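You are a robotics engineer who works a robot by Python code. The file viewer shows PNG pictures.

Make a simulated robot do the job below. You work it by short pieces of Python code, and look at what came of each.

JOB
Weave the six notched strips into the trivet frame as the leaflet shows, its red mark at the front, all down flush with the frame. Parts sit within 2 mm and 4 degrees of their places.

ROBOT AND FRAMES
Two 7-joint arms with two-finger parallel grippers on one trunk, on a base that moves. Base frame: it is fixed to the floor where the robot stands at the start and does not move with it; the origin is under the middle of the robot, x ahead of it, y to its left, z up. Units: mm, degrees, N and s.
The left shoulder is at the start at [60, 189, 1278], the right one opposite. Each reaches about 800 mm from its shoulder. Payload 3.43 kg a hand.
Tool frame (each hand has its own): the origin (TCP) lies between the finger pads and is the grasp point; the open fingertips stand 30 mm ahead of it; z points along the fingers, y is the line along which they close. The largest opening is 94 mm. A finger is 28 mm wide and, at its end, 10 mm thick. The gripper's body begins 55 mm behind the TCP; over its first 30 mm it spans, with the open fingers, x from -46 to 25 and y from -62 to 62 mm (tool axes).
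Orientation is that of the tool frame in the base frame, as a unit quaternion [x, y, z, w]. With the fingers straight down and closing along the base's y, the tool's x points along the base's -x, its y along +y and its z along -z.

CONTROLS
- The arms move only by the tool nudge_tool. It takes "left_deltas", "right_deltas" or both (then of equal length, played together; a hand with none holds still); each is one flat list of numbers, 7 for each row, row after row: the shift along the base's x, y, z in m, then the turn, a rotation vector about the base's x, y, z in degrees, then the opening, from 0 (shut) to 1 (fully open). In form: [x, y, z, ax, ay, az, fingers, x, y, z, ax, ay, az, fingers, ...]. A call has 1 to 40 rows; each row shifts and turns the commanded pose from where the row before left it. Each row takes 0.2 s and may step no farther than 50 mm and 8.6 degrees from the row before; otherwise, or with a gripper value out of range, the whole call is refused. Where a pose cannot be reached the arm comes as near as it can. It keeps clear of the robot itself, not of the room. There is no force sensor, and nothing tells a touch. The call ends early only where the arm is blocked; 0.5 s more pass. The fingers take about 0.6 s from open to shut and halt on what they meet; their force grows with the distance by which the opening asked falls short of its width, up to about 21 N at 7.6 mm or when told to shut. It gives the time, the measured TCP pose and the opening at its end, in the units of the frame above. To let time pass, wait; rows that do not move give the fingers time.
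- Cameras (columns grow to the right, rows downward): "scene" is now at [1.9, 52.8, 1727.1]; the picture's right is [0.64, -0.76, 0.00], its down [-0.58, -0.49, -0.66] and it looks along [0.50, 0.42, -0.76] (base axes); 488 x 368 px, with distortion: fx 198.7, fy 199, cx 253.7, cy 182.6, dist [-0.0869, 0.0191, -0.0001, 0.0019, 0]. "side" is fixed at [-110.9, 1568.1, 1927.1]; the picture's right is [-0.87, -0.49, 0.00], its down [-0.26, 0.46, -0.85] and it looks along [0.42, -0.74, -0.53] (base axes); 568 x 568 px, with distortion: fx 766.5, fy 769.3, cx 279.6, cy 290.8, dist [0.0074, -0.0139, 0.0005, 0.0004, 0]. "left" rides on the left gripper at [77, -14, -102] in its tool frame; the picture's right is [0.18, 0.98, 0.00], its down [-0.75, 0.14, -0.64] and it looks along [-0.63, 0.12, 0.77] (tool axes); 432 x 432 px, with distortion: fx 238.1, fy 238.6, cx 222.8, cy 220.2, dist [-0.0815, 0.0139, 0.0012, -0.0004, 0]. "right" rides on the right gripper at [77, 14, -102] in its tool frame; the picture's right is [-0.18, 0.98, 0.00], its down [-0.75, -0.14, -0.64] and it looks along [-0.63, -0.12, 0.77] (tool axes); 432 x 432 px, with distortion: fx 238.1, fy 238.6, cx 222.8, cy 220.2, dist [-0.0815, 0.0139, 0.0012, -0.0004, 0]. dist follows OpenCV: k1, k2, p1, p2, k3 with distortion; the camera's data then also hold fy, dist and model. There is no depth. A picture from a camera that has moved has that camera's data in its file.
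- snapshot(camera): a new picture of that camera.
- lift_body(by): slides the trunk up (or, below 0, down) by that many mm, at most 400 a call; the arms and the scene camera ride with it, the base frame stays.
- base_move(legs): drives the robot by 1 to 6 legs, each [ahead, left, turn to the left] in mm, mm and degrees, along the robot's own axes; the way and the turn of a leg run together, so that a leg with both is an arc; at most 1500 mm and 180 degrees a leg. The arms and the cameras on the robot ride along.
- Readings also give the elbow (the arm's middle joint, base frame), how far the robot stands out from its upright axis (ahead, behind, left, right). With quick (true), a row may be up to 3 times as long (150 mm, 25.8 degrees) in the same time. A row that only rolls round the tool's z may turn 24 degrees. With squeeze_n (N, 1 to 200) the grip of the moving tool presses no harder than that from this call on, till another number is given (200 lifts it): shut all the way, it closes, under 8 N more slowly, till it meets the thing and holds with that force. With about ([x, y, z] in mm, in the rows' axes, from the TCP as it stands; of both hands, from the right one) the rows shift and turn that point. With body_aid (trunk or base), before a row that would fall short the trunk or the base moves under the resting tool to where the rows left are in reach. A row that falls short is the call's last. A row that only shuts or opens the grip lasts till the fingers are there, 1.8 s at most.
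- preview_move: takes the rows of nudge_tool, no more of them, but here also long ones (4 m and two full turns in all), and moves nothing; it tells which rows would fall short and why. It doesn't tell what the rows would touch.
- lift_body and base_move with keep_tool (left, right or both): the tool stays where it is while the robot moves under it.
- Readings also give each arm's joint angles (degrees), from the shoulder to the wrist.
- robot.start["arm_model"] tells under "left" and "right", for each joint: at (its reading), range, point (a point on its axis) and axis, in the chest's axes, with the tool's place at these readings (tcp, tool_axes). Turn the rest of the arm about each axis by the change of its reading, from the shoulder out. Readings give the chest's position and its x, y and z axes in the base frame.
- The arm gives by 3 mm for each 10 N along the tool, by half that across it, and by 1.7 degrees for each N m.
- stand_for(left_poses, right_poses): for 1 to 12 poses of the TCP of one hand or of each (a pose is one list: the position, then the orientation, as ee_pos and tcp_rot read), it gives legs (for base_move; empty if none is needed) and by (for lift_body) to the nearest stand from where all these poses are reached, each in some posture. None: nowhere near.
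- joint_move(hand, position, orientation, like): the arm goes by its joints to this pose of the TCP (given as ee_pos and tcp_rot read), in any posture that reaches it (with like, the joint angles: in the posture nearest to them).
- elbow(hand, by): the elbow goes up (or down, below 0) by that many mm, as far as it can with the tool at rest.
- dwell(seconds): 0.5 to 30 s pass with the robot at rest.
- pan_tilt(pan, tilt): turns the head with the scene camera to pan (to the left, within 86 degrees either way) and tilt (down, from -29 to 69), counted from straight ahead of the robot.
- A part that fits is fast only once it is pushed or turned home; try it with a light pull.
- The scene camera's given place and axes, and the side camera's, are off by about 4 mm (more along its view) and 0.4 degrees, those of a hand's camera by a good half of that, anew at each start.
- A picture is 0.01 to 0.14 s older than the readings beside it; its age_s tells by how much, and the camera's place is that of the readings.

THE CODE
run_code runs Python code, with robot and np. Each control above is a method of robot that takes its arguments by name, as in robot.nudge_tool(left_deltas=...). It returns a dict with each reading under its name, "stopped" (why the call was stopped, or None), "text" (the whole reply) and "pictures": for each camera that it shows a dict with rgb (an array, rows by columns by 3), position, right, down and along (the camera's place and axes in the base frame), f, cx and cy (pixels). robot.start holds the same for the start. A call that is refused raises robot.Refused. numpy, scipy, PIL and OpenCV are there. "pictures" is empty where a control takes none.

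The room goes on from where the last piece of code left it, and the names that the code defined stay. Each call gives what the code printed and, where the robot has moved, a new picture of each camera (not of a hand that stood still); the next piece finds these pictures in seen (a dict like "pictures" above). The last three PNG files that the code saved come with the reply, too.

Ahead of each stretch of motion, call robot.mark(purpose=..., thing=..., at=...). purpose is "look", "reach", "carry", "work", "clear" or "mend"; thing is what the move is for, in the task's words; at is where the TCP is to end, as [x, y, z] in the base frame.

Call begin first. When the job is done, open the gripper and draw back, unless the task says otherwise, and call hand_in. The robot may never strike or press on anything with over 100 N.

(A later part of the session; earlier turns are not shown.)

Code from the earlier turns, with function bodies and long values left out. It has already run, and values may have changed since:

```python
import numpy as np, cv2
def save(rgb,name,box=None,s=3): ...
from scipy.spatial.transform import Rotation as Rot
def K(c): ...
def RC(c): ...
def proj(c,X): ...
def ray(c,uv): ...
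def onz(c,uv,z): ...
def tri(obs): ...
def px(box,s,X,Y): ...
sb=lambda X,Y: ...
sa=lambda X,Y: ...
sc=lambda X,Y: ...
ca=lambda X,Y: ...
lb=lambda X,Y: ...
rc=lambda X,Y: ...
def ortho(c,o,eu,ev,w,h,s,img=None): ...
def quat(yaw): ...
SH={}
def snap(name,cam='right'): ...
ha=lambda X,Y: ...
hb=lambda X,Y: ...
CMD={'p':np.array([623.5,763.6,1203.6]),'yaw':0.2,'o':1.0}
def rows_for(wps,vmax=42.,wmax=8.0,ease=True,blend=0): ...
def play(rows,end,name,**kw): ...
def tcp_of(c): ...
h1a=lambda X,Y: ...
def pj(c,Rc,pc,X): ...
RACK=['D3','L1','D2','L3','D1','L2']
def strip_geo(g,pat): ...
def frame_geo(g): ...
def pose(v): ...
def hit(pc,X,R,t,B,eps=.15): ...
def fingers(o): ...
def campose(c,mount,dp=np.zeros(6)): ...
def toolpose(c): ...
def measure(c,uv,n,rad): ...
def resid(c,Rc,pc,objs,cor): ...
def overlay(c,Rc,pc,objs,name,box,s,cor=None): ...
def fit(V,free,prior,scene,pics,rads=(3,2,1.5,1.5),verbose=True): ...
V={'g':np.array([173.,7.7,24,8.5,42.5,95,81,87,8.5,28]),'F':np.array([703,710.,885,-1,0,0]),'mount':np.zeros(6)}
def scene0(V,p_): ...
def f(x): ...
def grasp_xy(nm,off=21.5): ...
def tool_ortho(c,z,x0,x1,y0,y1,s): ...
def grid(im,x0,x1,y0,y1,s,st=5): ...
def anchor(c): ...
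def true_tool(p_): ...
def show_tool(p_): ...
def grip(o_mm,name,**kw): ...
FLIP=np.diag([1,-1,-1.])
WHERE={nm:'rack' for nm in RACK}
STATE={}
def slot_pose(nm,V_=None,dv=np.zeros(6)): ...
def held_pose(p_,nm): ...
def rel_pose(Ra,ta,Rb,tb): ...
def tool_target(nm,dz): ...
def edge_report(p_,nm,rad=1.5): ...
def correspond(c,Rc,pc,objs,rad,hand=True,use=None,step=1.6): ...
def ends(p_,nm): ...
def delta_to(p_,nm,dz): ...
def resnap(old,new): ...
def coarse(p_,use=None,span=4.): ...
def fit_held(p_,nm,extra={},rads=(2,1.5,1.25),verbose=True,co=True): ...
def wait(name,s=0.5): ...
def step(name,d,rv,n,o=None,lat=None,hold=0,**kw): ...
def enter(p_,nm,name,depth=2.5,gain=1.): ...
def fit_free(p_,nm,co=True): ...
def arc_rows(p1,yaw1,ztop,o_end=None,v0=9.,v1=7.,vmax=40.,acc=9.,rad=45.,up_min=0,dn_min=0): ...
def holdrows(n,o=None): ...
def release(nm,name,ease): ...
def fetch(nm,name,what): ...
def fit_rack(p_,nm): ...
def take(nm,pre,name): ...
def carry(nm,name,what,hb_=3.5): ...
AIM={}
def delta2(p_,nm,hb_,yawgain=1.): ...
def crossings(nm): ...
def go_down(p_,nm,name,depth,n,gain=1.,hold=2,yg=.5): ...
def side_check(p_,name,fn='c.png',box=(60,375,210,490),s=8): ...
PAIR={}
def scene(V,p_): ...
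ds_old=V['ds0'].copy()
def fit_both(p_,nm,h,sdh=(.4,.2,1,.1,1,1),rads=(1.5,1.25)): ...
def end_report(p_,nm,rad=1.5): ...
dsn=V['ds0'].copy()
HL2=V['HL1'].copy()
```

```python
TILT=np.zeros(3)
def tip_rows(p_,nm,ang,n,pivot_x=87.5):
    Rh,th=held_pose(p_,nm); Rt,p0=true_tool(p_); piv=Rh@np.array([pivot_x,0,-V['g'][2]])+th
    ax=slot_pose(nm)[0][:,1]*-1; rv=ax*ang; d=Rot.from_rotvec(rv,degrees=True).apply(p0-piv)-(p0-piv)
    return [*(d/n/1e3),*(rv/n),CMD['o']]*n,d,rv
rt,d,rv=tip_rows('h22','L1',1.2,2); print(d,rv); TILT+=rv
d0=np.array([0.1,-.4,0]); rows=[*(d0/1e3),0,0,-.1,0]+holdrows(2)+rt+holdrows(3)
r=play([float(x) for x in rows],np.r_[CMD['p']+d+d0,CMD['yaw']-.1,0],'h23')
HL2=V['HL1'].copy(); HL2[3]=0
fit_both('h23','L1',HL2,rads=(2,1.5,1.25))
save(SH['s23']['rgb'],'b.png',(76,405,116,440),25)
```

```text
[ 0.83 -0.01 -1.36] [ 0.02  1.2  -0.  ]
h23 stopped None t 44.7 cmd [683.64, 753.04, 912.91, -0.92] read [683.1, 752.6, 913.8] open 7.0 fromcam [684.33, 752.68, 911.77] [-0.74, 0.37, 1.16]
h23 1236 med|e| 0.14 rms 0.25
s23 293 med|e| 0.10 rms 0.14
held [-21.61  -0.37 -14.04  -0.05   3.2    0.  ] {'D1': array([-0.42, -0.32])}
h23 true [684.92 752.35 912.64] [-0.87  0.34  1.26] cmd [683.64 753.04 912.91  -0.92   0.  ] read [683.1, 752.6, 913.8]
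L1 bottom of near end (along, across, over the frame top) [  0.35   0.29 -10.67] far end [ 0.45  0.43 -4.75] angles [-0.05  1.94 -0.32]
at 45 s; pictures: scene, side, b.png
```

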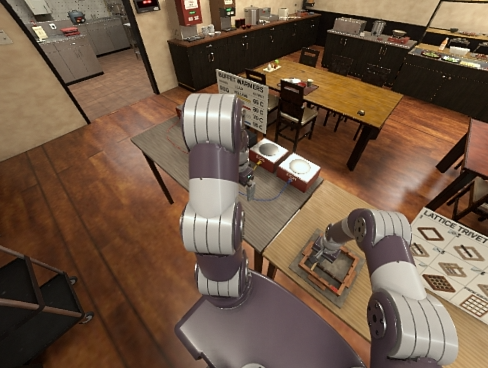

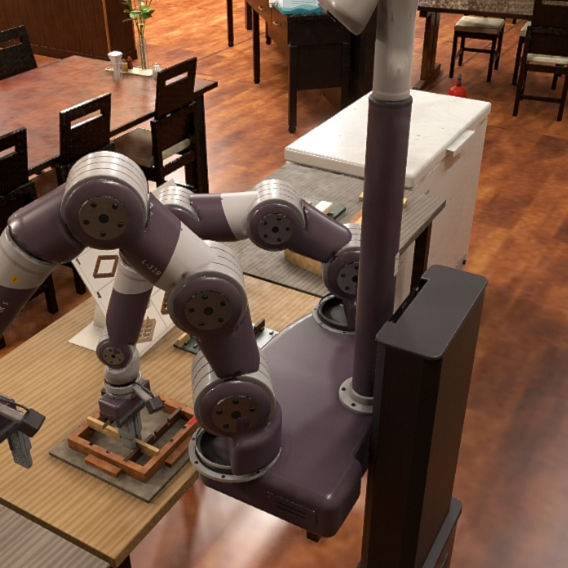

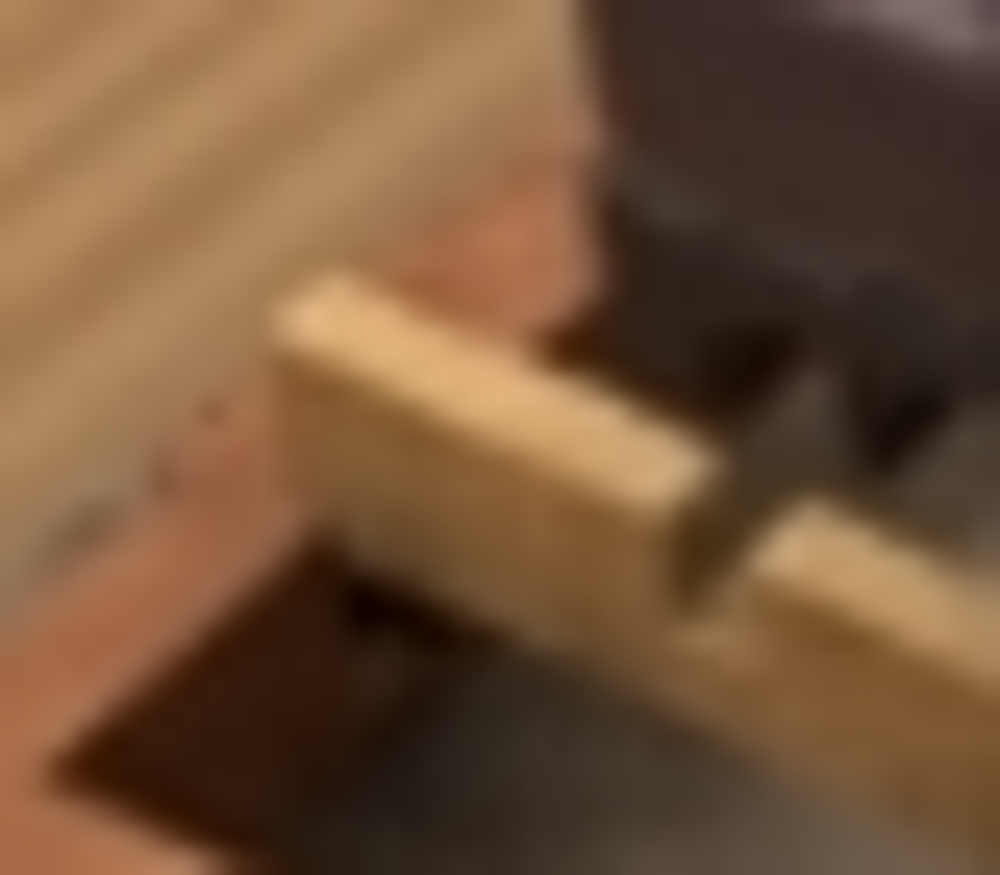

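```python
robot.mark(purpose="carry",thing="the first light strip down into the left slots",at=[688,752.4,899])
rt,d,rv=tip_rows('h23','L1',1.9,3,pivot_x=43.); print(d,rv); TILT+=rv
d0=np.array([0.6,.1,0]); rt=np.array(rt).reshape(-1,7); rt[:,:3]+=d0/3e3
r=play([float(x) for x in list(rt.ravel())+holdrows(4)],np.r_[CMD['p']+d+d0,CMD['yaw'],0],'h24')
HL2=V['HL1'].copy(); HL2[3]=0
fit_both('h24','L1',HL2,sdh=(.3,.2,.4,.1,.3,1),rads=(2,1.5,1.25)); crossings('L1')
```

```text
[ 1.23 -0.02 -0.72] [ 0.03  1.9  -0.  ]
h24 stopped None t 46.2 cmd [685.47, 753.12, 912.2, -0.92] read [685.3, 754.0, 912.6] open 7.0 fromcam [685.63, 754.34, 912.35] [-0.81, 0.24, 3.01]
h24 1191 med|e| 0.14 rms 0.23
s24 295 med|e| 0.09 rms 0.13
held [-21.52  -0.36 -14.06  -0.04   3.29   0.  ] {'D1': array([-0.38, -0.35])}
h24 true [686.59 753.03 912.46] [-0.85  0.22  3.08] cmd [685.47 753.12 912.2   -0.92   0.  ] read [685.3, 754.0, 912.6]
L1 bottom of near end (along, across, over the frame top) [-0.05 -0.27 -8.91] far end [-0.05 -0.23 -8.27] angles [-0.01  0.21 -0.17]
crossings {'D1': array([-0.35,  0.38])}
at 46 s; pictures: scene, side
```

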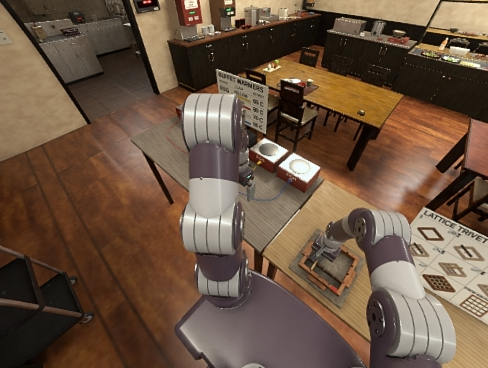

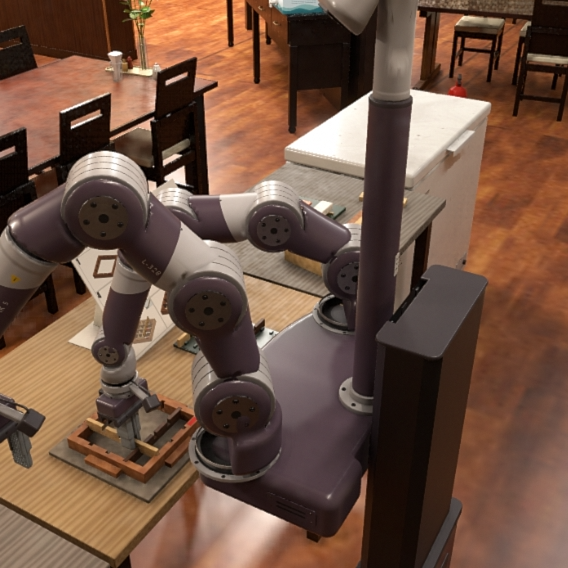

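```python
AIM['L1']=np.array([-.25,.25,0,0,0,0])
def go_down(p_,nm,name,depth,n,gain=1.,hold=2,yg=.5,pause=1):
    d,rv=delta2(p_,nm,-depth,yawgain=yg); d[:2]*=gain; print('delta',d,rv); o=CMD['o']; rows=[]
    if pause and np.hypot(*d[:2])>.25: rows=[d[0]/1e3,d[1]/1e3,0,0,0,rv[2],o]+holdrows(pause); f0=0
    else: f0=1.
    w=np.ones(n); w[0]=.6; w[-1]=.6; w/=w.sum()
    for i in range(n): f=f0 if i==0 else 0; rows+=[d[0]*f/1e3,d[1]*f/1e3,d[2]*w[i]/1e3,0,0,rv[2]*f,o]
    return play([float(x) for x in rows]+holdrows(hold),np.r_[CMD['p']+d,CMD['yaw']+rv[2],o],name)
r=go_down('h24','L1','h25',13.2,4)
HL2=V['HL1'].copy(); HL2[3]=0
fit_both('h25','L1',HL2,sdh=(.3,.2,.4,.1,.5,1),rads=(2,1.5,1.25))
```

```text
delta [ 0.19 -0.51 -4.61] [0.   0.   0.01]
h25 stopped None t 47.9 cmd [685.66, 752.62, 907.59, -0.92] read [685.0, 752.3, 908.4] open 7.0 fromcam [686.22, 754.15, 906.74] [-0.73, 0.3, 3.08]
h25 1213 med|e| 0.14 rms 0.23
s25 289 med|e| 0.09 rms 0.15
held [-21.52  -0.35 -14.1   -0.03   3.42   0.  ] {'D1': array([-0.23, -0.34])}
h25 true [686.61 752.77 907.48] [-0.76  0.24  3.12] cmd [685.66 752.62 907.59  -0.92   0.  ] read [685.0, 752.3, 908.4]
L1 bottom of near end (along, across, over the frame top) [ -0.1    0.1  -14.07] far end [ -0.1   -0.15 -13.19] angles [ 0.08  0.29 -0.19]
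at 48 s; pictures: scene, right, side
```

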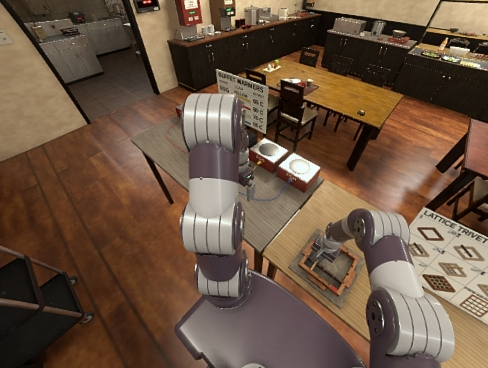

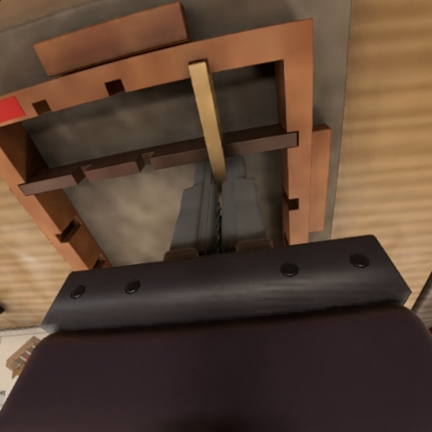

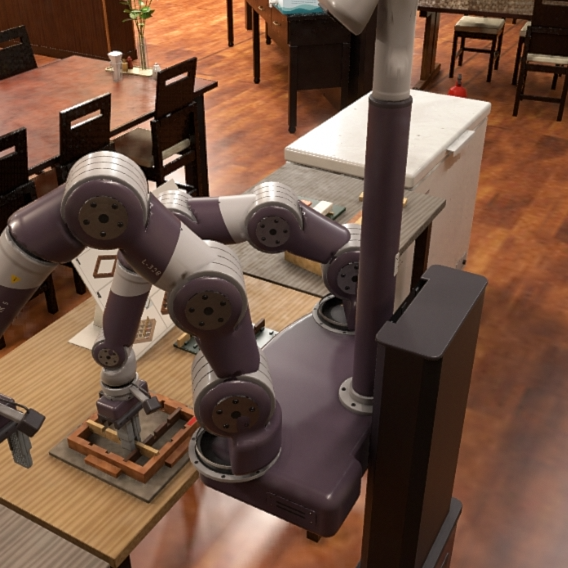

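```python
robot.mark(purpose="work",thing="press the first light strip home",at=[686.6,752.7,899.6])
r=step('h26',np.array([0,0,-7.8-2.0]),np.zeros(3),4,hold=2)
HL2=V['HL1'].copy(); HL2[3]=0
fit_both('h26','L1',HL2,sdh=(.3,.2,.4,.1,.5,1),rads=(2,1.5,1.25))
save(SH['h26']['rgb'],'a.png',(150,30,330,190),6); save(SH['s26']['rgb'],'b.png',(60,375,210,490),8)
```

```text
h26 stopped None t 49.2 cmd [685.66, 752.62, 897.79, -0.92] read [685.3, 752.8, 900.2] open 7.0 fromcam [684.81, 753.4, 899.98] [-0.83, 0.35, 3.28]
h26 1233 med|e| 0.15 rms 0.25
s26 297 med|e| 0.09 rms 0.15
held [-21.56  -0.38 -14.05  -0.03   3.37   0.  ] {'D1': array([-0.07, -0.34])}
h26 true [686.75 752.88 899.87] [-0.76  0.28  3.28] cmd [685.66 752.62 897.79  -0.92   0.  ] read [685.3, 752.8, 900.2]
L1 bottom of near end (along, across, over the frame top) [ -0.15  -0.07 -21.37] far end [ -0.15  -0.32 -21.12] angles [ 0.08  0.08 -0.24]
at 49 s; pictures: scene, right, side, a.png, b.png
```

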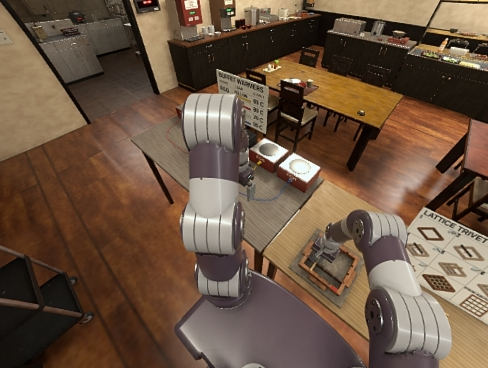

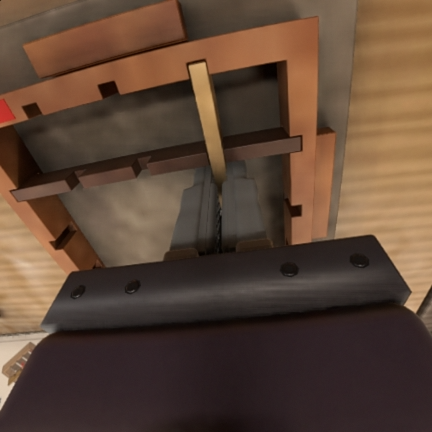

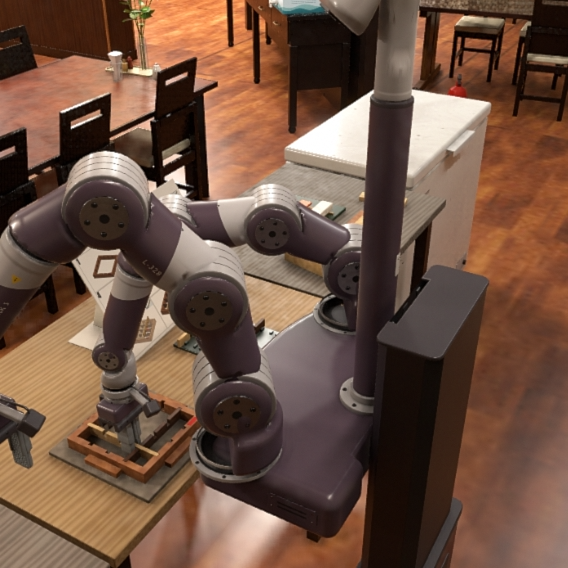

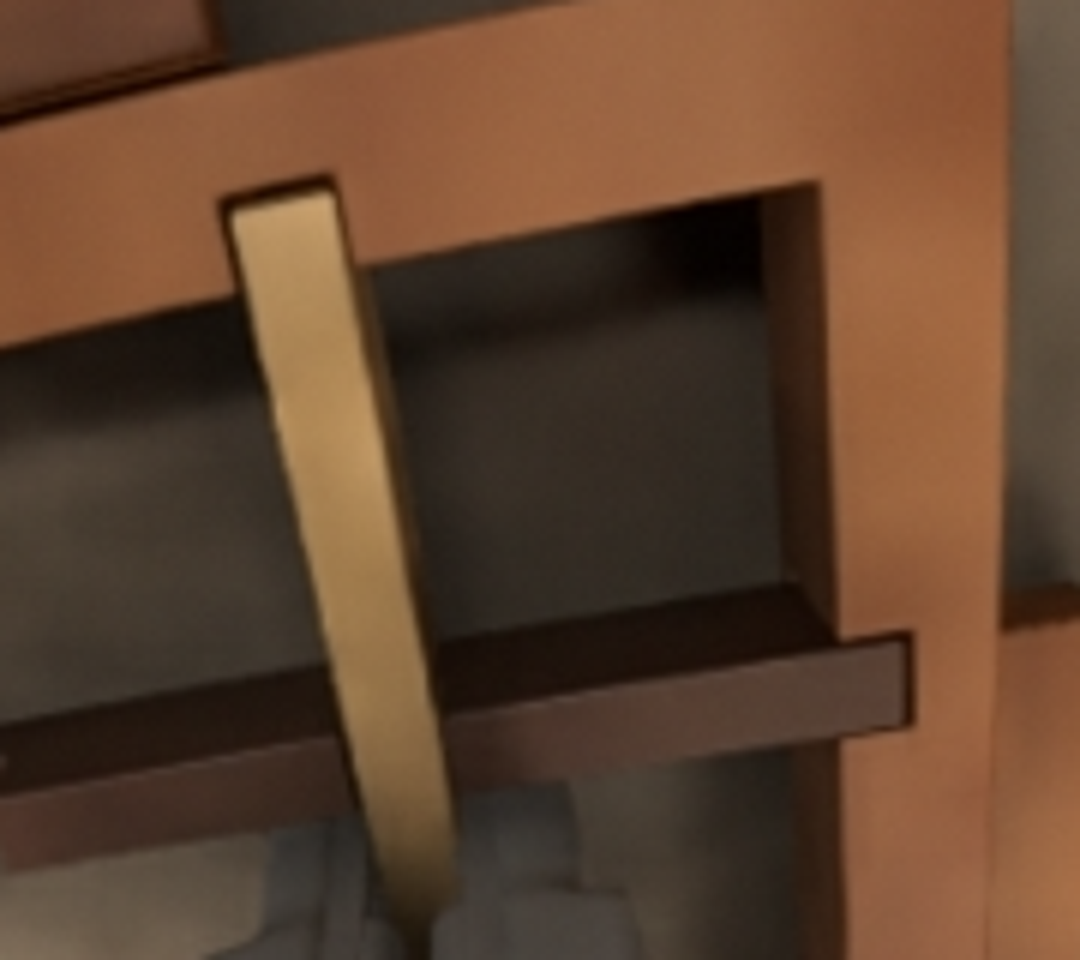

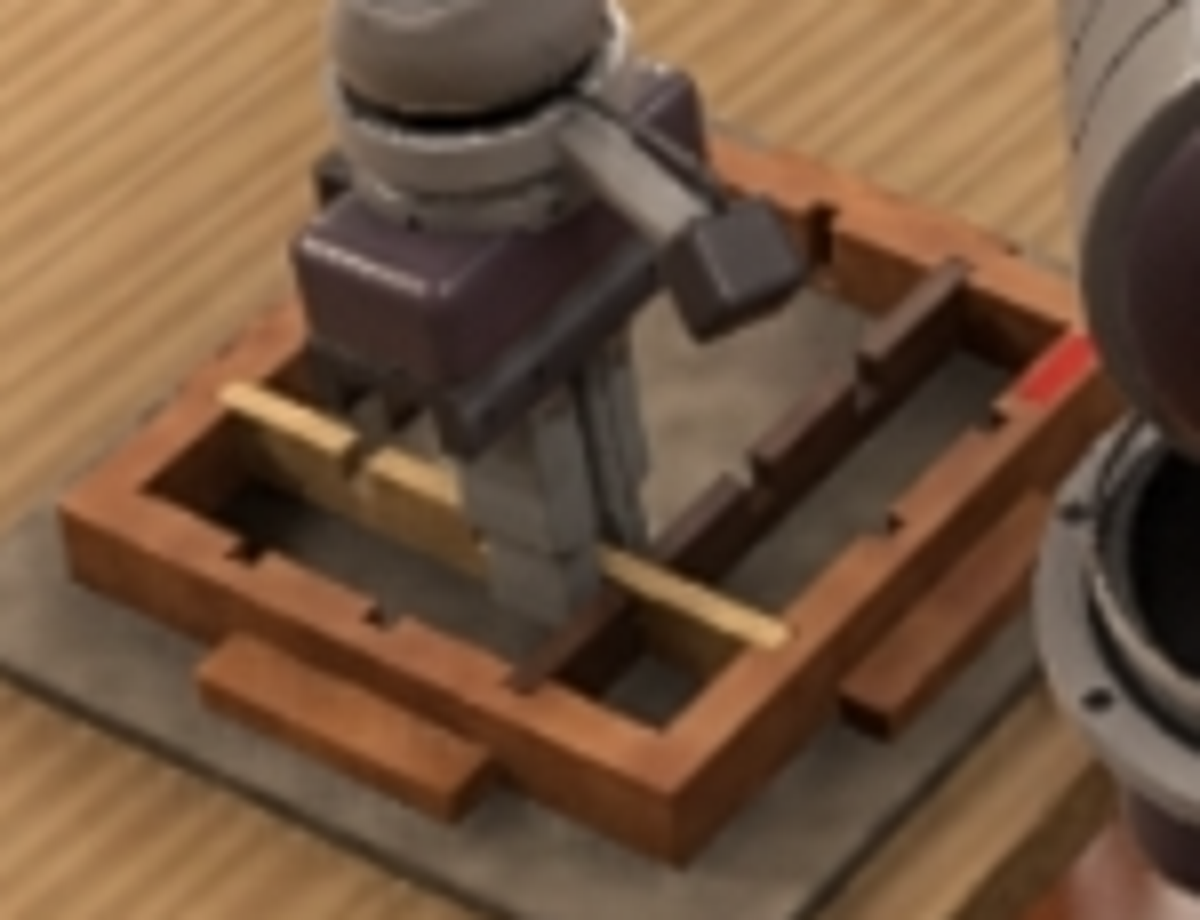

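```python
def untilt(rows,k0=3,k1=9):
    """take the hand's extra tilt out over rows k0..k1, while it turns"""
    global TILT
    A=np.array(rows).reshape(-1,7); f=np.clip((np.arange(len(A)+1)-k0)/(k1-k0),0,1); yw=np.r_[0,np.cumsum(A[:,5])]
    Rs=[Rot.from_euler('z',y,degrees=True)*Rot.from_rotvec(TILT*(1-g),degrees=True) for y,g in zip(yw,f)]
    for i in range(len(A)): A[i,3:6]=(Rs[i+1]*Rs[i].inv()).as_rotvec(degrees=True)
    TILT=np.zeros(3); return [float(x) for x in A.ravel()]
def seat_pose(p_,nm):
    Rs,ts=slot_pose(nm); v=rel_pose(Rs,ts,*held_pose(p_,nm)); return np.array([v[0],v[1],0,0,0,0])
def fetch(nm,name,what):
    xy,yw=grasp_xy(nm,22.); tgt=np.r_[xy,895.3]-[0.6,0.5,0]
    robot.mark(purpose="reach",thing=what,at=[float(x) for x in tgt])
    rows,end=arc_rows(tgt,yw-.1,955,v0=7,up_min=22,dn_min=24); rows=untilt(rows); print(len(rows)//7,'rows')
    pv=robot.preview_move(right_deltas=rows)['text']; assert pv.startswith('every'),pv
    return play(rows+holdrows(3),end,name)
sp=seat_pose('h26','L1')
r=release('L1','h27',1.5); V['IL1']=sp; print(sp)
assert r['right_opening']>20
r=fetch('D2','h28',"the dark strip with one notch down and two up (step 4)")
fit_rack('h28','D2')
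Rc,pc,objs,_,_=scene(V,'h28'); overlay(SH['h28'],Rc,pc,objs,'a.png',(0,0,432,280),3.5)
save(snap('s28','side')['rgb'],'c.png',(40,370,235,510),6)
```

```text
h27 stopped None t 50.3 cmd [685.66, 752.62, 899.29, -0.92] read [686.5, 753.2, 899.5] open 24.1 fromcam [687.71, 753.36, 899.8] [-0.79, 0.24, 3.29]
[-0.12 -0.11  0.    0.    0.    0.  ]
21 rows
h28 stopped None t 55.8 cmd [684.47, 361.8, 895.3, -90.97] read [685.3, 362.1, 897.4] open 24.1 fromcam [684.95, 362.16, 898.65] [-90.8, 0.14, -0.23]
h28 848 med|e| 0.07 rms 0.17
D2 in the tool [-21.88   1.03 -17.85  -0.02   0.1    0.26]
h28 true [686.02 362.14 896.59] [-90.82   0.1   -0.26] cmd [684.47 361.8  895.3  -90.97   0.26] read [685.3, 362.1, 897.4]
at 56 s; pictures: scene, right, side, a.png, c.png
```

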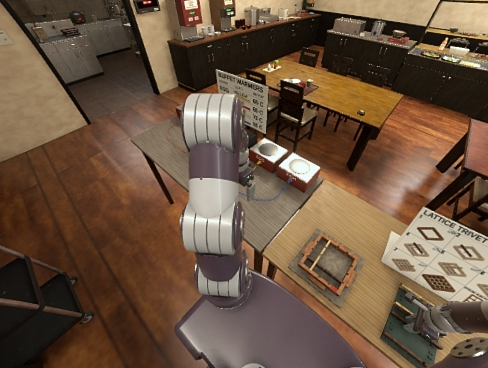

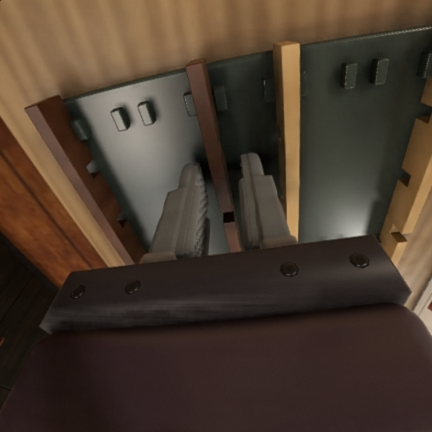

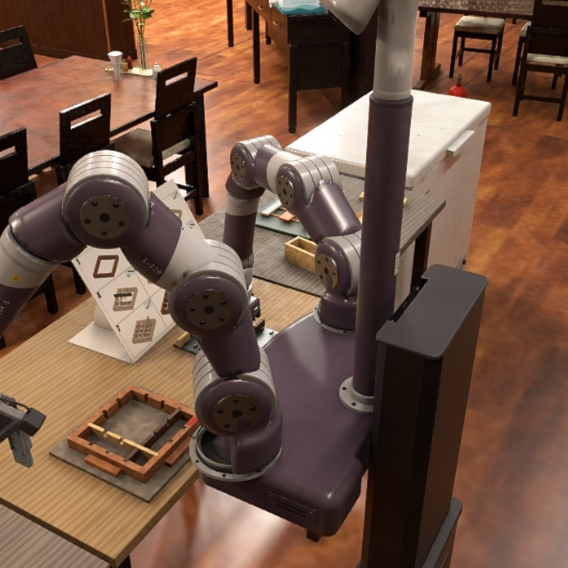

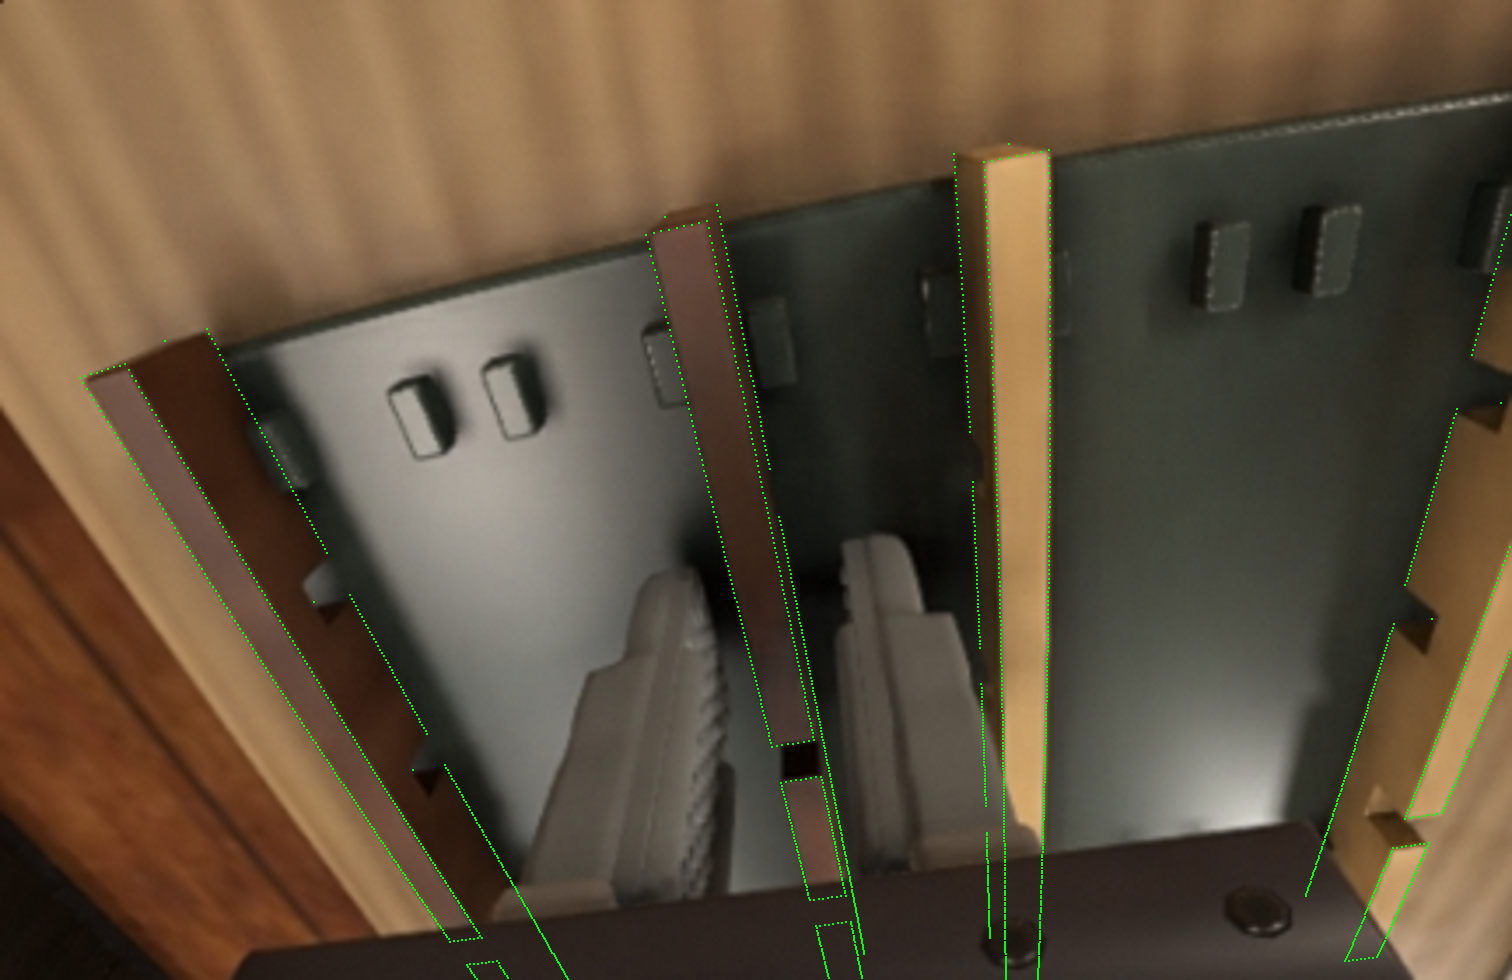

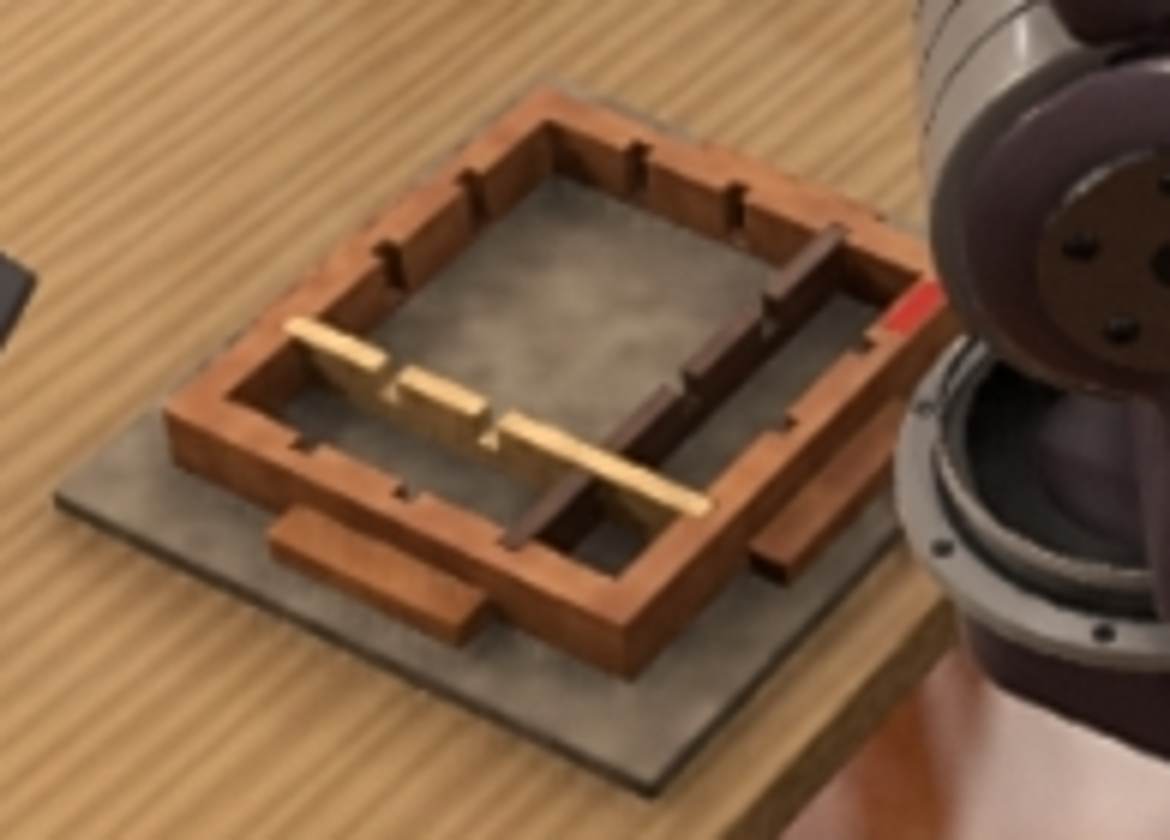

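```python
def take(nm,pre,name):
    h=fit_rack(pre,nm); Rt,pt=true_tool(pre); d=(Rt@FLIP)@np.array([0,h[1]+.35,0])*.9+[0,0,h[2]+16.4]; rows=[]
    if np.linalg.norm(d)>.7: rows=[*(d/1e3),0,0,0,16/94.]
    else: d=d*0
    print('shift',d)
    r=play([float(x) for x in rows+[0,0,0,0,0,0,0]],np.r_[CMD['p']+d,CMD['yaw'],0],name); assert 6<r['right_opening']<8.5, r['right_opening']
    old=V[nm].copy(); STATE[name]=dict(WHERE); coarse(name)
    fit(V,{'d'+name:range(6),nm:[0,1,3]},{'d'+name:(0,np.array([1.5,1.5,1.5,.12,.12,.15])),nm:(old,np.array([1,.5,1,.2,1,1]))},scene,[name],rads=(2.5,1.5,1.25))
    Rt,pt=true_tool(name); v=V[nm].copy(); v[2]=V['zr'][0]; h=rel_pose(Rt@FLIP,pt,*pose(v)); V[nm]=old; print('held',h)
    h[1]+=np.radians(h[3])*(65-h[0])*.7; h[3]=0; h[5]=0; V['H'+nm]=h; WHERE[nm]='held'; STATE[name]=dict(WHERE); print('held',h)
    off=pt-CMD['p']; print('true-cmd',off); return off
off=take('D2','h28','h29')
OFFG=np.array([off[0]-.2,off[1],off[2]])
r=carry('D2','h30',"the second dark strip to the middle slots",hb_=3.5)
def ins_extra(s=.4): return {'I'+k:([0,1],np.array([s,s,1,1,1,1])) for k,w in WHERE.items() if w=='in'}
fit_held('h30','D2',extra=ins_extra()); show_tool('h30'); crossings('D2')
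Rc,pc,objs,_,_=scene(V,'h30'); overlay(SH['h30'],Rc,pc,objs,'a.png',(0,0,432,280),3.5)
```

```text
h28 847 med|e| 0.07 rms 0.16
D2 in the tool [-21.88   1.01 -17.85   0.     0.1    0.26]
h28 true [686.02 362.14 896.59] [-90.81   0.1   -0.26] cmd [684.47 361.8  895.3  -90.97   0.26] read [685.3, 362.1, 897.4]
shift [-1.23  0.02 -1.46]
h29 stopped None t 56.5 cmd [683.24, 361.82, 893.84, -90.97] read [684.2, 360.3, 895.3] open 6.8 fromcam [684.46, 361.53, 895.83] [-90.76, 0.02, -0.15]
h29 782 med|e| 0.07 rms 0.17
held [-22.05  -0.42 -16.73   0.05   0.08   0.19]
held [-22.05  -0.37 -16.73   0.     0.08   0.  ]
true-cmd [ 1.34 -0.17  1.61]
19 rows [705.51 732.12 924.51] [-90.89   0.08  -0.  ]
h30 stopped None t 62.1 cmd [705.51, 732.12, 924.51, -90.99] read [704.3, 731.2, 926.9] open 6.8 fromcam [706.7, 731.8, 925.38] [-90.79, 0.11, -0.26]
h30 1481 med|e| 0.12 rms 0.26
dh30 [-0.94 -0.64  0.38  0.04  0.07  0.  ]
HD2 [-22.05  -0.38 -16.73   0.01   0.08   0.  ]
IL1 [-0.45 -0.25  0.    0.    0.    0.  ]
ID1 [-0.08 -0.11  0.    0.    0.    0.  ]
D2 bottom of near end (along, across, over the frame top) [-0.67  0.99  3.19] far end [-0.67  0.65  2.97] angles [ 0.11 -0.07 -0.19]
h30 true [705.65 731.24 925.73] [-90.78   0.15  -0.19] cmd [705.51 732.12 924.51 -90.99   0.  ] read [704.3, 731.2, 926.9]
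crossings {'L1': array([ 0.25, -0.45])}
at 62 s; pictures: scene, right, side, a.png
```

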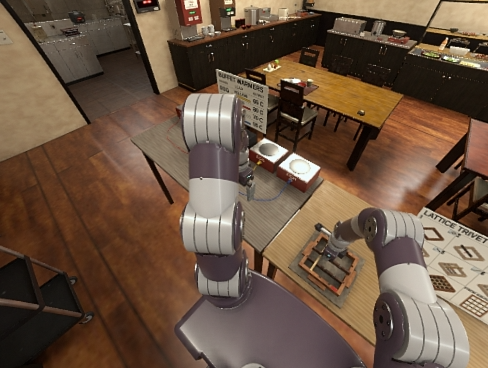

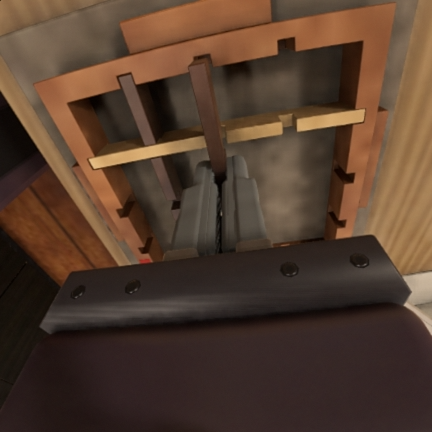

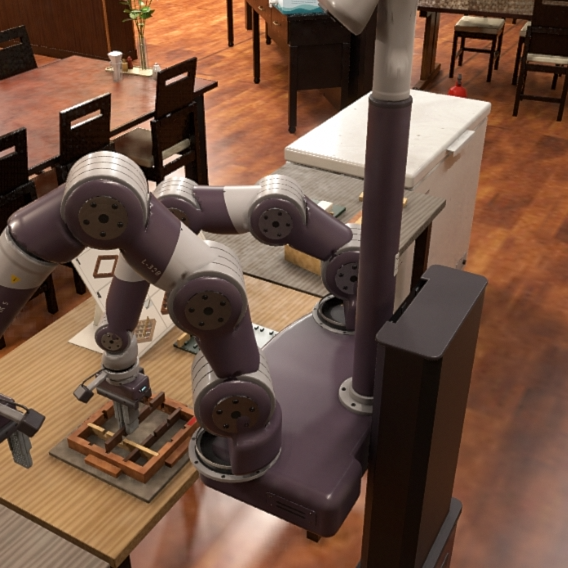

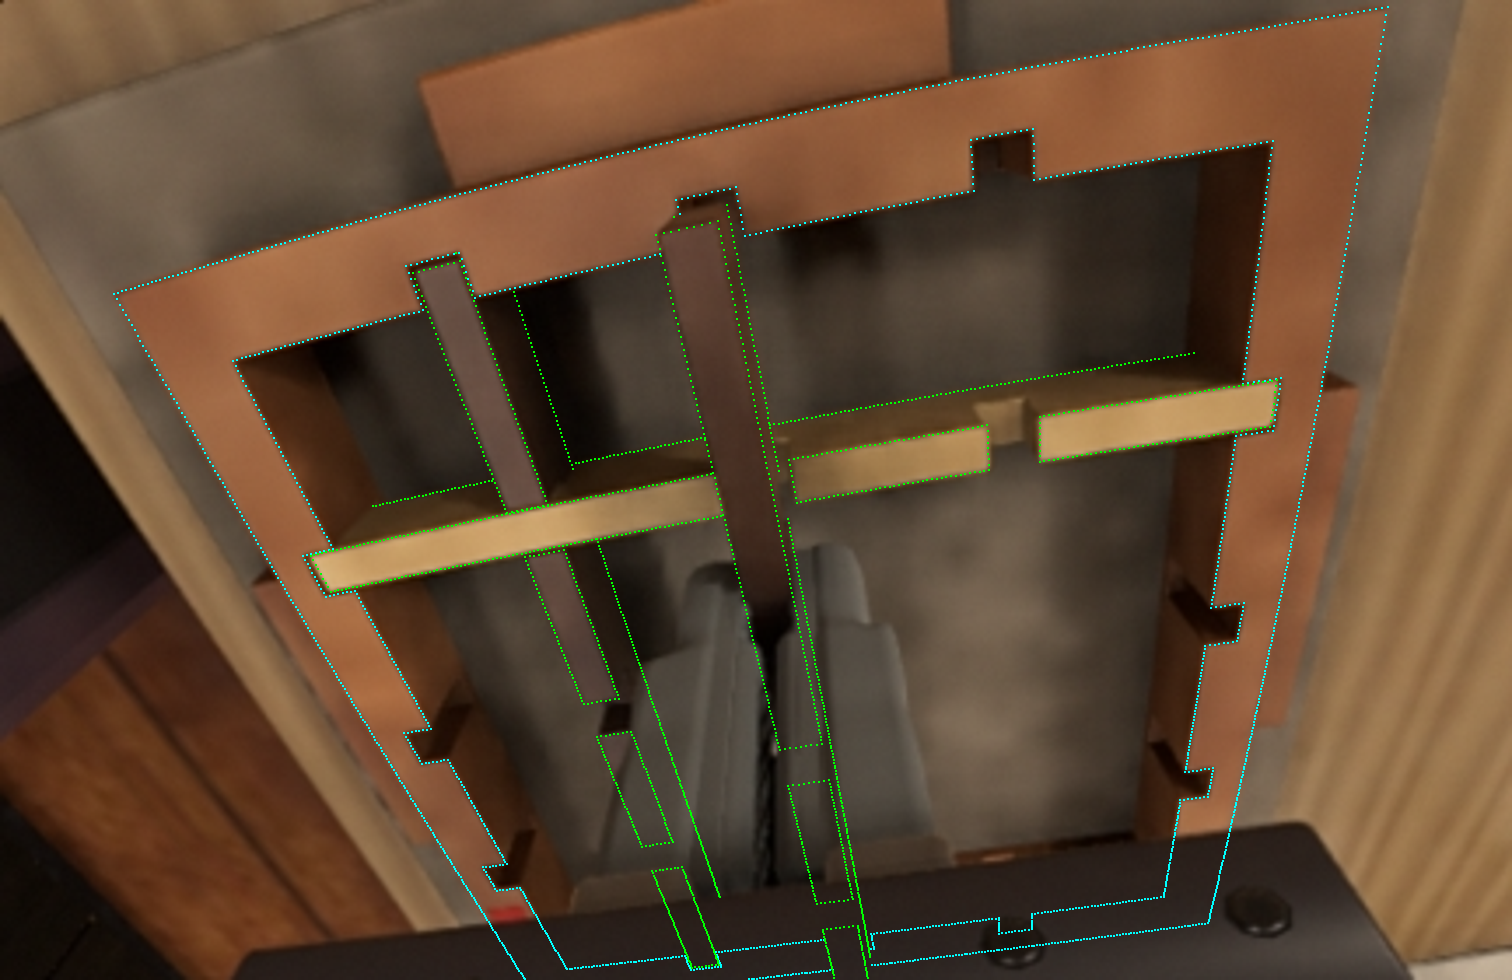

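```python
AIM['D2']=np.array([.2,0,0,0,0,0])
d,rv=delta2('h30','D2',1.0,yawgain=.6); print(d,rv)
r=step('h31',d,rv,1,hold=4)
fit_held('h31','D2',extra=ins_extra(.2)); show_tool('h31')
```

```text
[ 0.86  0.86 -2.08] [ 0.    0.   -0.07]
h31 stopped None t 63.2 cmd [706.36, 732.98, 922.43, -91.06] read [707.2, 732.9, 923.5] open 6.8 fromcam [707.6, 733.63, 923.22] [-90.69, 0.09, -0.24]
h31 1478 med|e| 0.14 rms 0.27
dh31 [-0.84 -1.71 -0.35  0.03  0.03 -0.12]
HD2 [-22.06  -0.36 -16.73   0.01   0.08   0.  ]
IL1 [-0.56 -0.25  0.    0.    0.    0.  ]
ID1 [-0.08 -0.1   0.    0.    0.    0.  ]
D2 bottom of near end (along, across, over the frame top) [0.09 0.09 0.26] far end [ 0.09 -0.2   0.14] angles [ 0.09 -0.04 -0.2 ]
h31 true [706.55 732.01 922.83] [-90.8    0.12  -0.2 ] cmd [706.36 732.98 922.43 -91.06   0.  ] read [707.2, 732.9, 923.5]
at 63 s; pictures: scene, side
```

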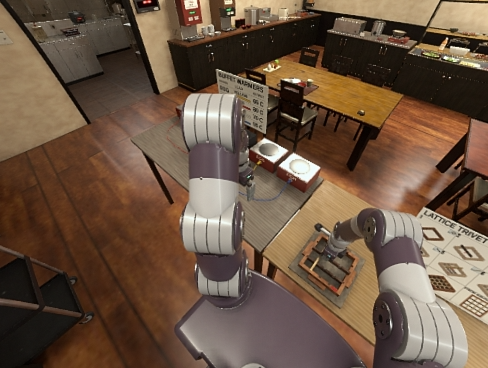

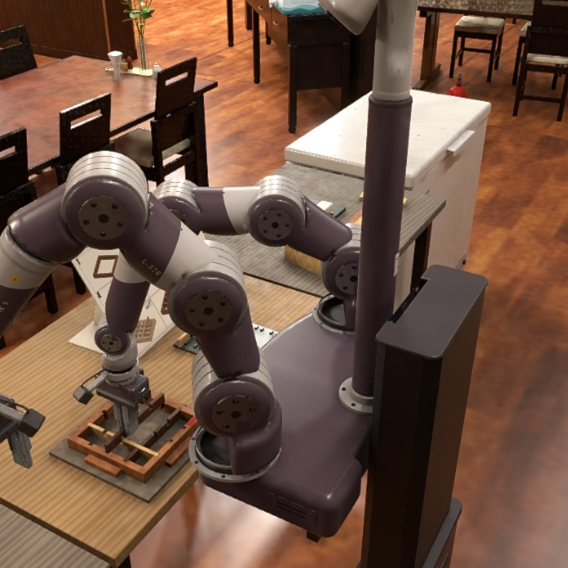

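```python
def sink(name,dzs,hold=2,lat=(0,0),yaw=0):
    rows=[]
    if np.hypot(*lat)>0 or yaw: rows+=[lat[0]/1e3,lat[1]/1e3,0,0,0,yaw,CMD['o']]+holdrows(1)
    for z in dzs: rows+=[0,0,-z/1e3,0,0,0,CMD['o']]
    return play([float(x) for x in rows+holdrows(hold)],np.r_[CMD['p']+[lat[0],lat[1],-sum(dzs)],CMD['yaw']+yaw,CMD['o']],name)
r=sink('h32',[.6,.9,1.5])
HD=V['HD2'].copy(); HD[3]=0
fit_both('h32','D2',HD,sdh=(.3,.2,.4,.1,.5,1),rads=(2,1.5,1.25)); crossings('D2')
Rc,pc,objs,_,_=scene(V,'s32'); overlay(SH['s32'],Rc,pc,objs,'c.png',(60,375,210,490),8)
```

```text
h32 stopped None t 64.3 cmd [706.36, 732.98, 919.43, -91.06] read [707.0, 734.1, 920.9] open 6.8 fromcam [707.69, 733.49, 920.68] [-90.87, 0.04, -0.26]
h32 1475 med|e| 0.13 rms 0.28
s32 397 med|e| 0.10 rms 0.15
held [-22.04  -0.37 -16.75  -0.     0.2    0.  ] {'L1': array([-0.6 , -0.24]), 'D1': array([-0.01, -0.13])}
h32 true [706.74 732.41 919.8 ] [-90.86   0.12  -0.15] cmd [706.36 732.98 919.43 -91.06   0.  ] read [707.0, 734.1, 920.9]
D2 bottom of near end (along, across, over the frame top) [ 0.46 -0.16 -2.98] far end [ 0.46 -0.22 -2.74] angles [ 0.02  0.08 -0.14]
crossings {'L1': array([ 0.24, -0.6 ])}
at 64 s; pictures: scene, right, side, c.png
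```

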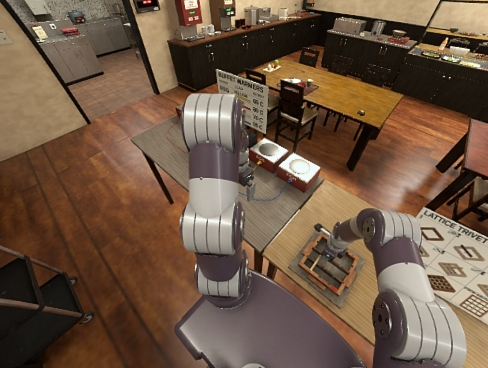

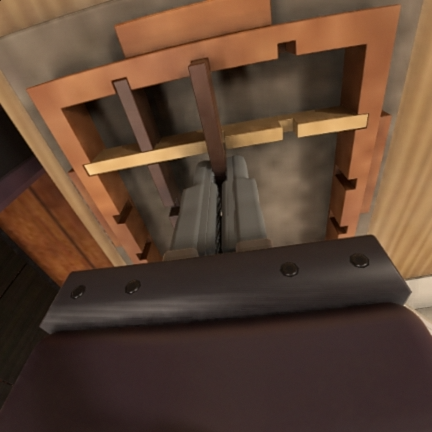

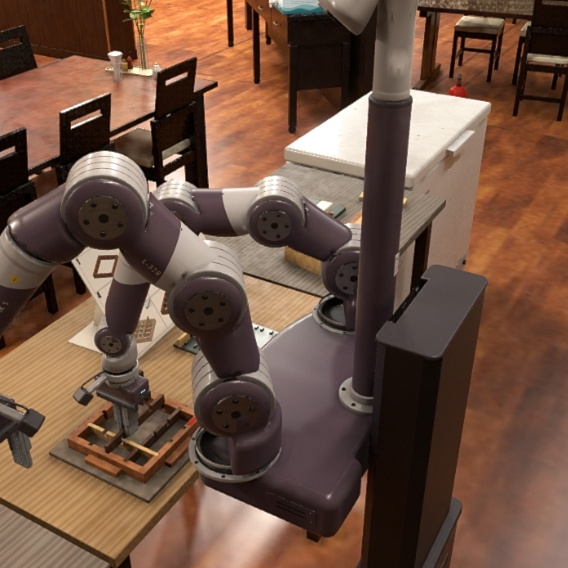

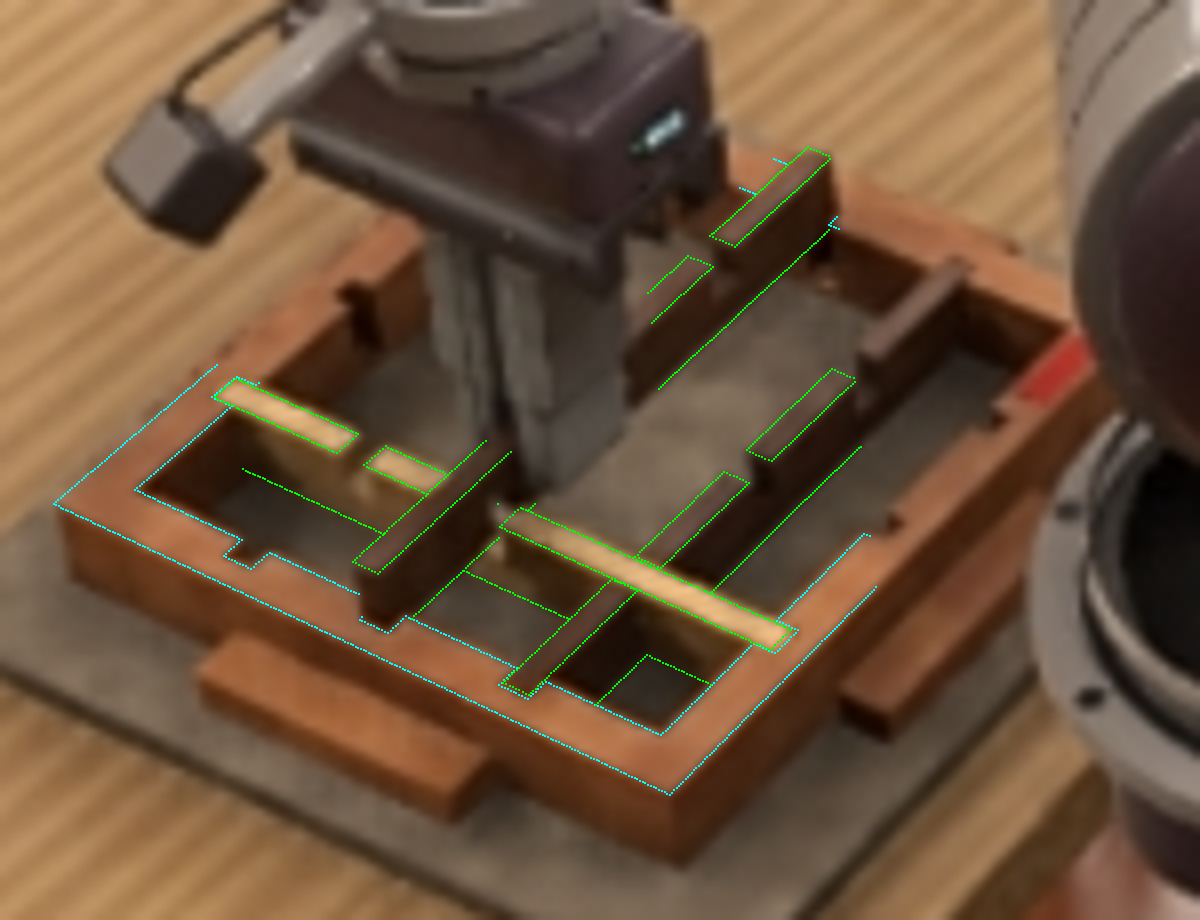

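```python
for p_ in('h30','h31','h32'): end_report(p_,'L1'); end_report(p_,'D1')
print(V['IL1'],V['ID1'])
save(SH['h32']['rgb'],'a.png',(190,95,380,165),8)
```

```text
h30 L1 ['-87.5:-0.09(20)', '-47.5:+0.18(19)', '-38.6:-0.10(19)', '-4.4:-0.15(18)', '87.5:+0.50(17)']
h30 D1 ['38.6:-0.33(16)', '47.5:-0.48(17)', '87.5:+0.08(21)']
h31 L1 ['-87.5:-0.03(20)', '-47.5:+0.00(19)', '-38.6:+0.06(19)', '-4.4:-0.20(18)', '87.5:+0.51(17)']
h31 D1 ['38.6:+0.70(17)', '47.5:-0.38(17)', '87.5:+0.03(21)']
h32 L1 ['-87.5:-0.06(21)', '-47.5:+0.02(19)', '-38.6:-0.04(19)', '-4.4:-0.21(18)', '87.5:+0.47(17)']
h32 D1 ['38.6:+0.70(17)', '47.5:-0.37(18)', '87.5:+0.07(22)']
[-0.6  -0.24  0.    0.    0.    0.  ] [-0.01 -0.13  0.    0.    0.    0.  ]
at 64 s; pictures: a.png
```

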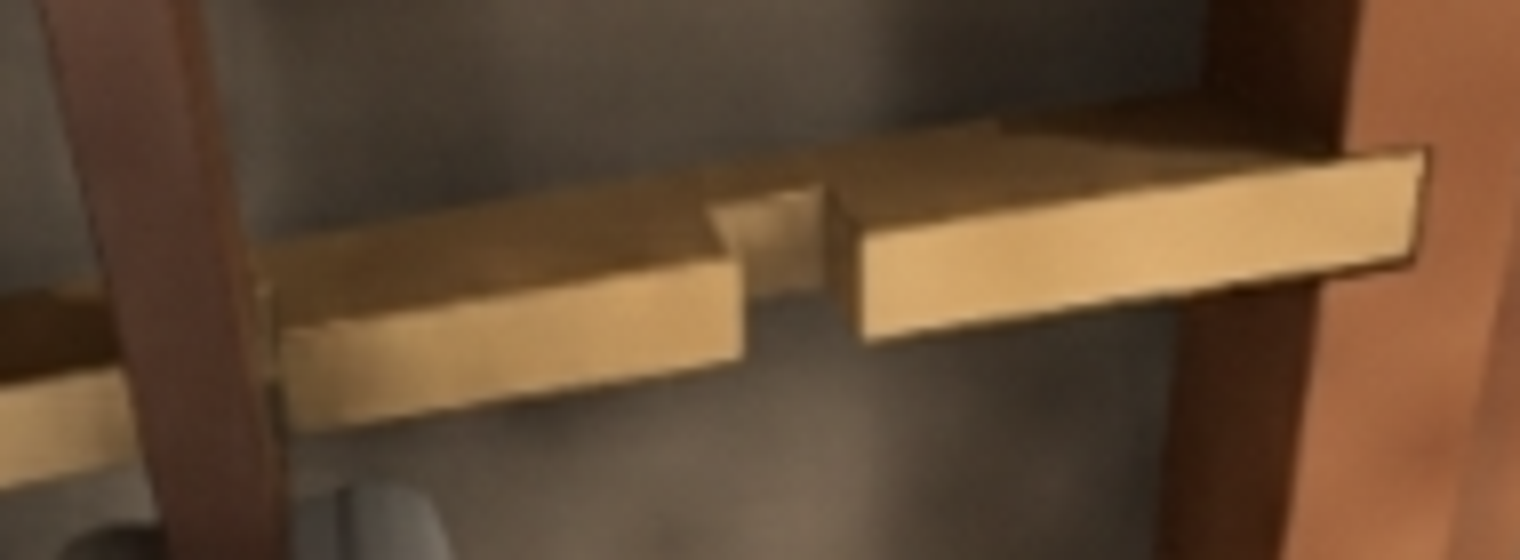

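```python
r=sink('h33',[2.5,3,2,1.3,1.3],lat=(.35,-.2))
HD=V['HD2'].copy(); HD[3]=0
fit_both('h33','D2',HD,sdh=(.3,.2,.4,.1,.5,1),rads=(2,1.5,1.25)); crossings('D2')
```

```text
h33 stopped None t 66.2 cmd [706.71, 732.78, 909.33, -91.06] read [705.9, 733.5, 912.4] open 6.8 fromcam [707.58, 733.41, 910.61] [-90.94, 0.04, -0.13]
h33 1486 med|e| 0.14 rms 0.28
s33 380 med|e| 0.09 rms 0.14
held [-22.01  -0.42 -16.89  -0.02   0.26   0.  ] {'L1': array([-0.51, -0.26]), 'D1': array([ 0.01, -0.15])}
h33 true [706.81 732.46 910.36] [-90.88   0.11  -0.06] cmd [706.71 732.78 909.33 -91.06   0.  ] read [705.9, 733.5, 912.4]
D2 bottom of near end (along, across, over the frame top) [  0.52  -0.27 -12.65] far end [  0.52  -0.24 -12.2 ] angles [-0.01  0.15 -0.06]
crossings {'L1': array([ 0.26, -0.51])}
at 66 s; pictures: scene, right, side
```

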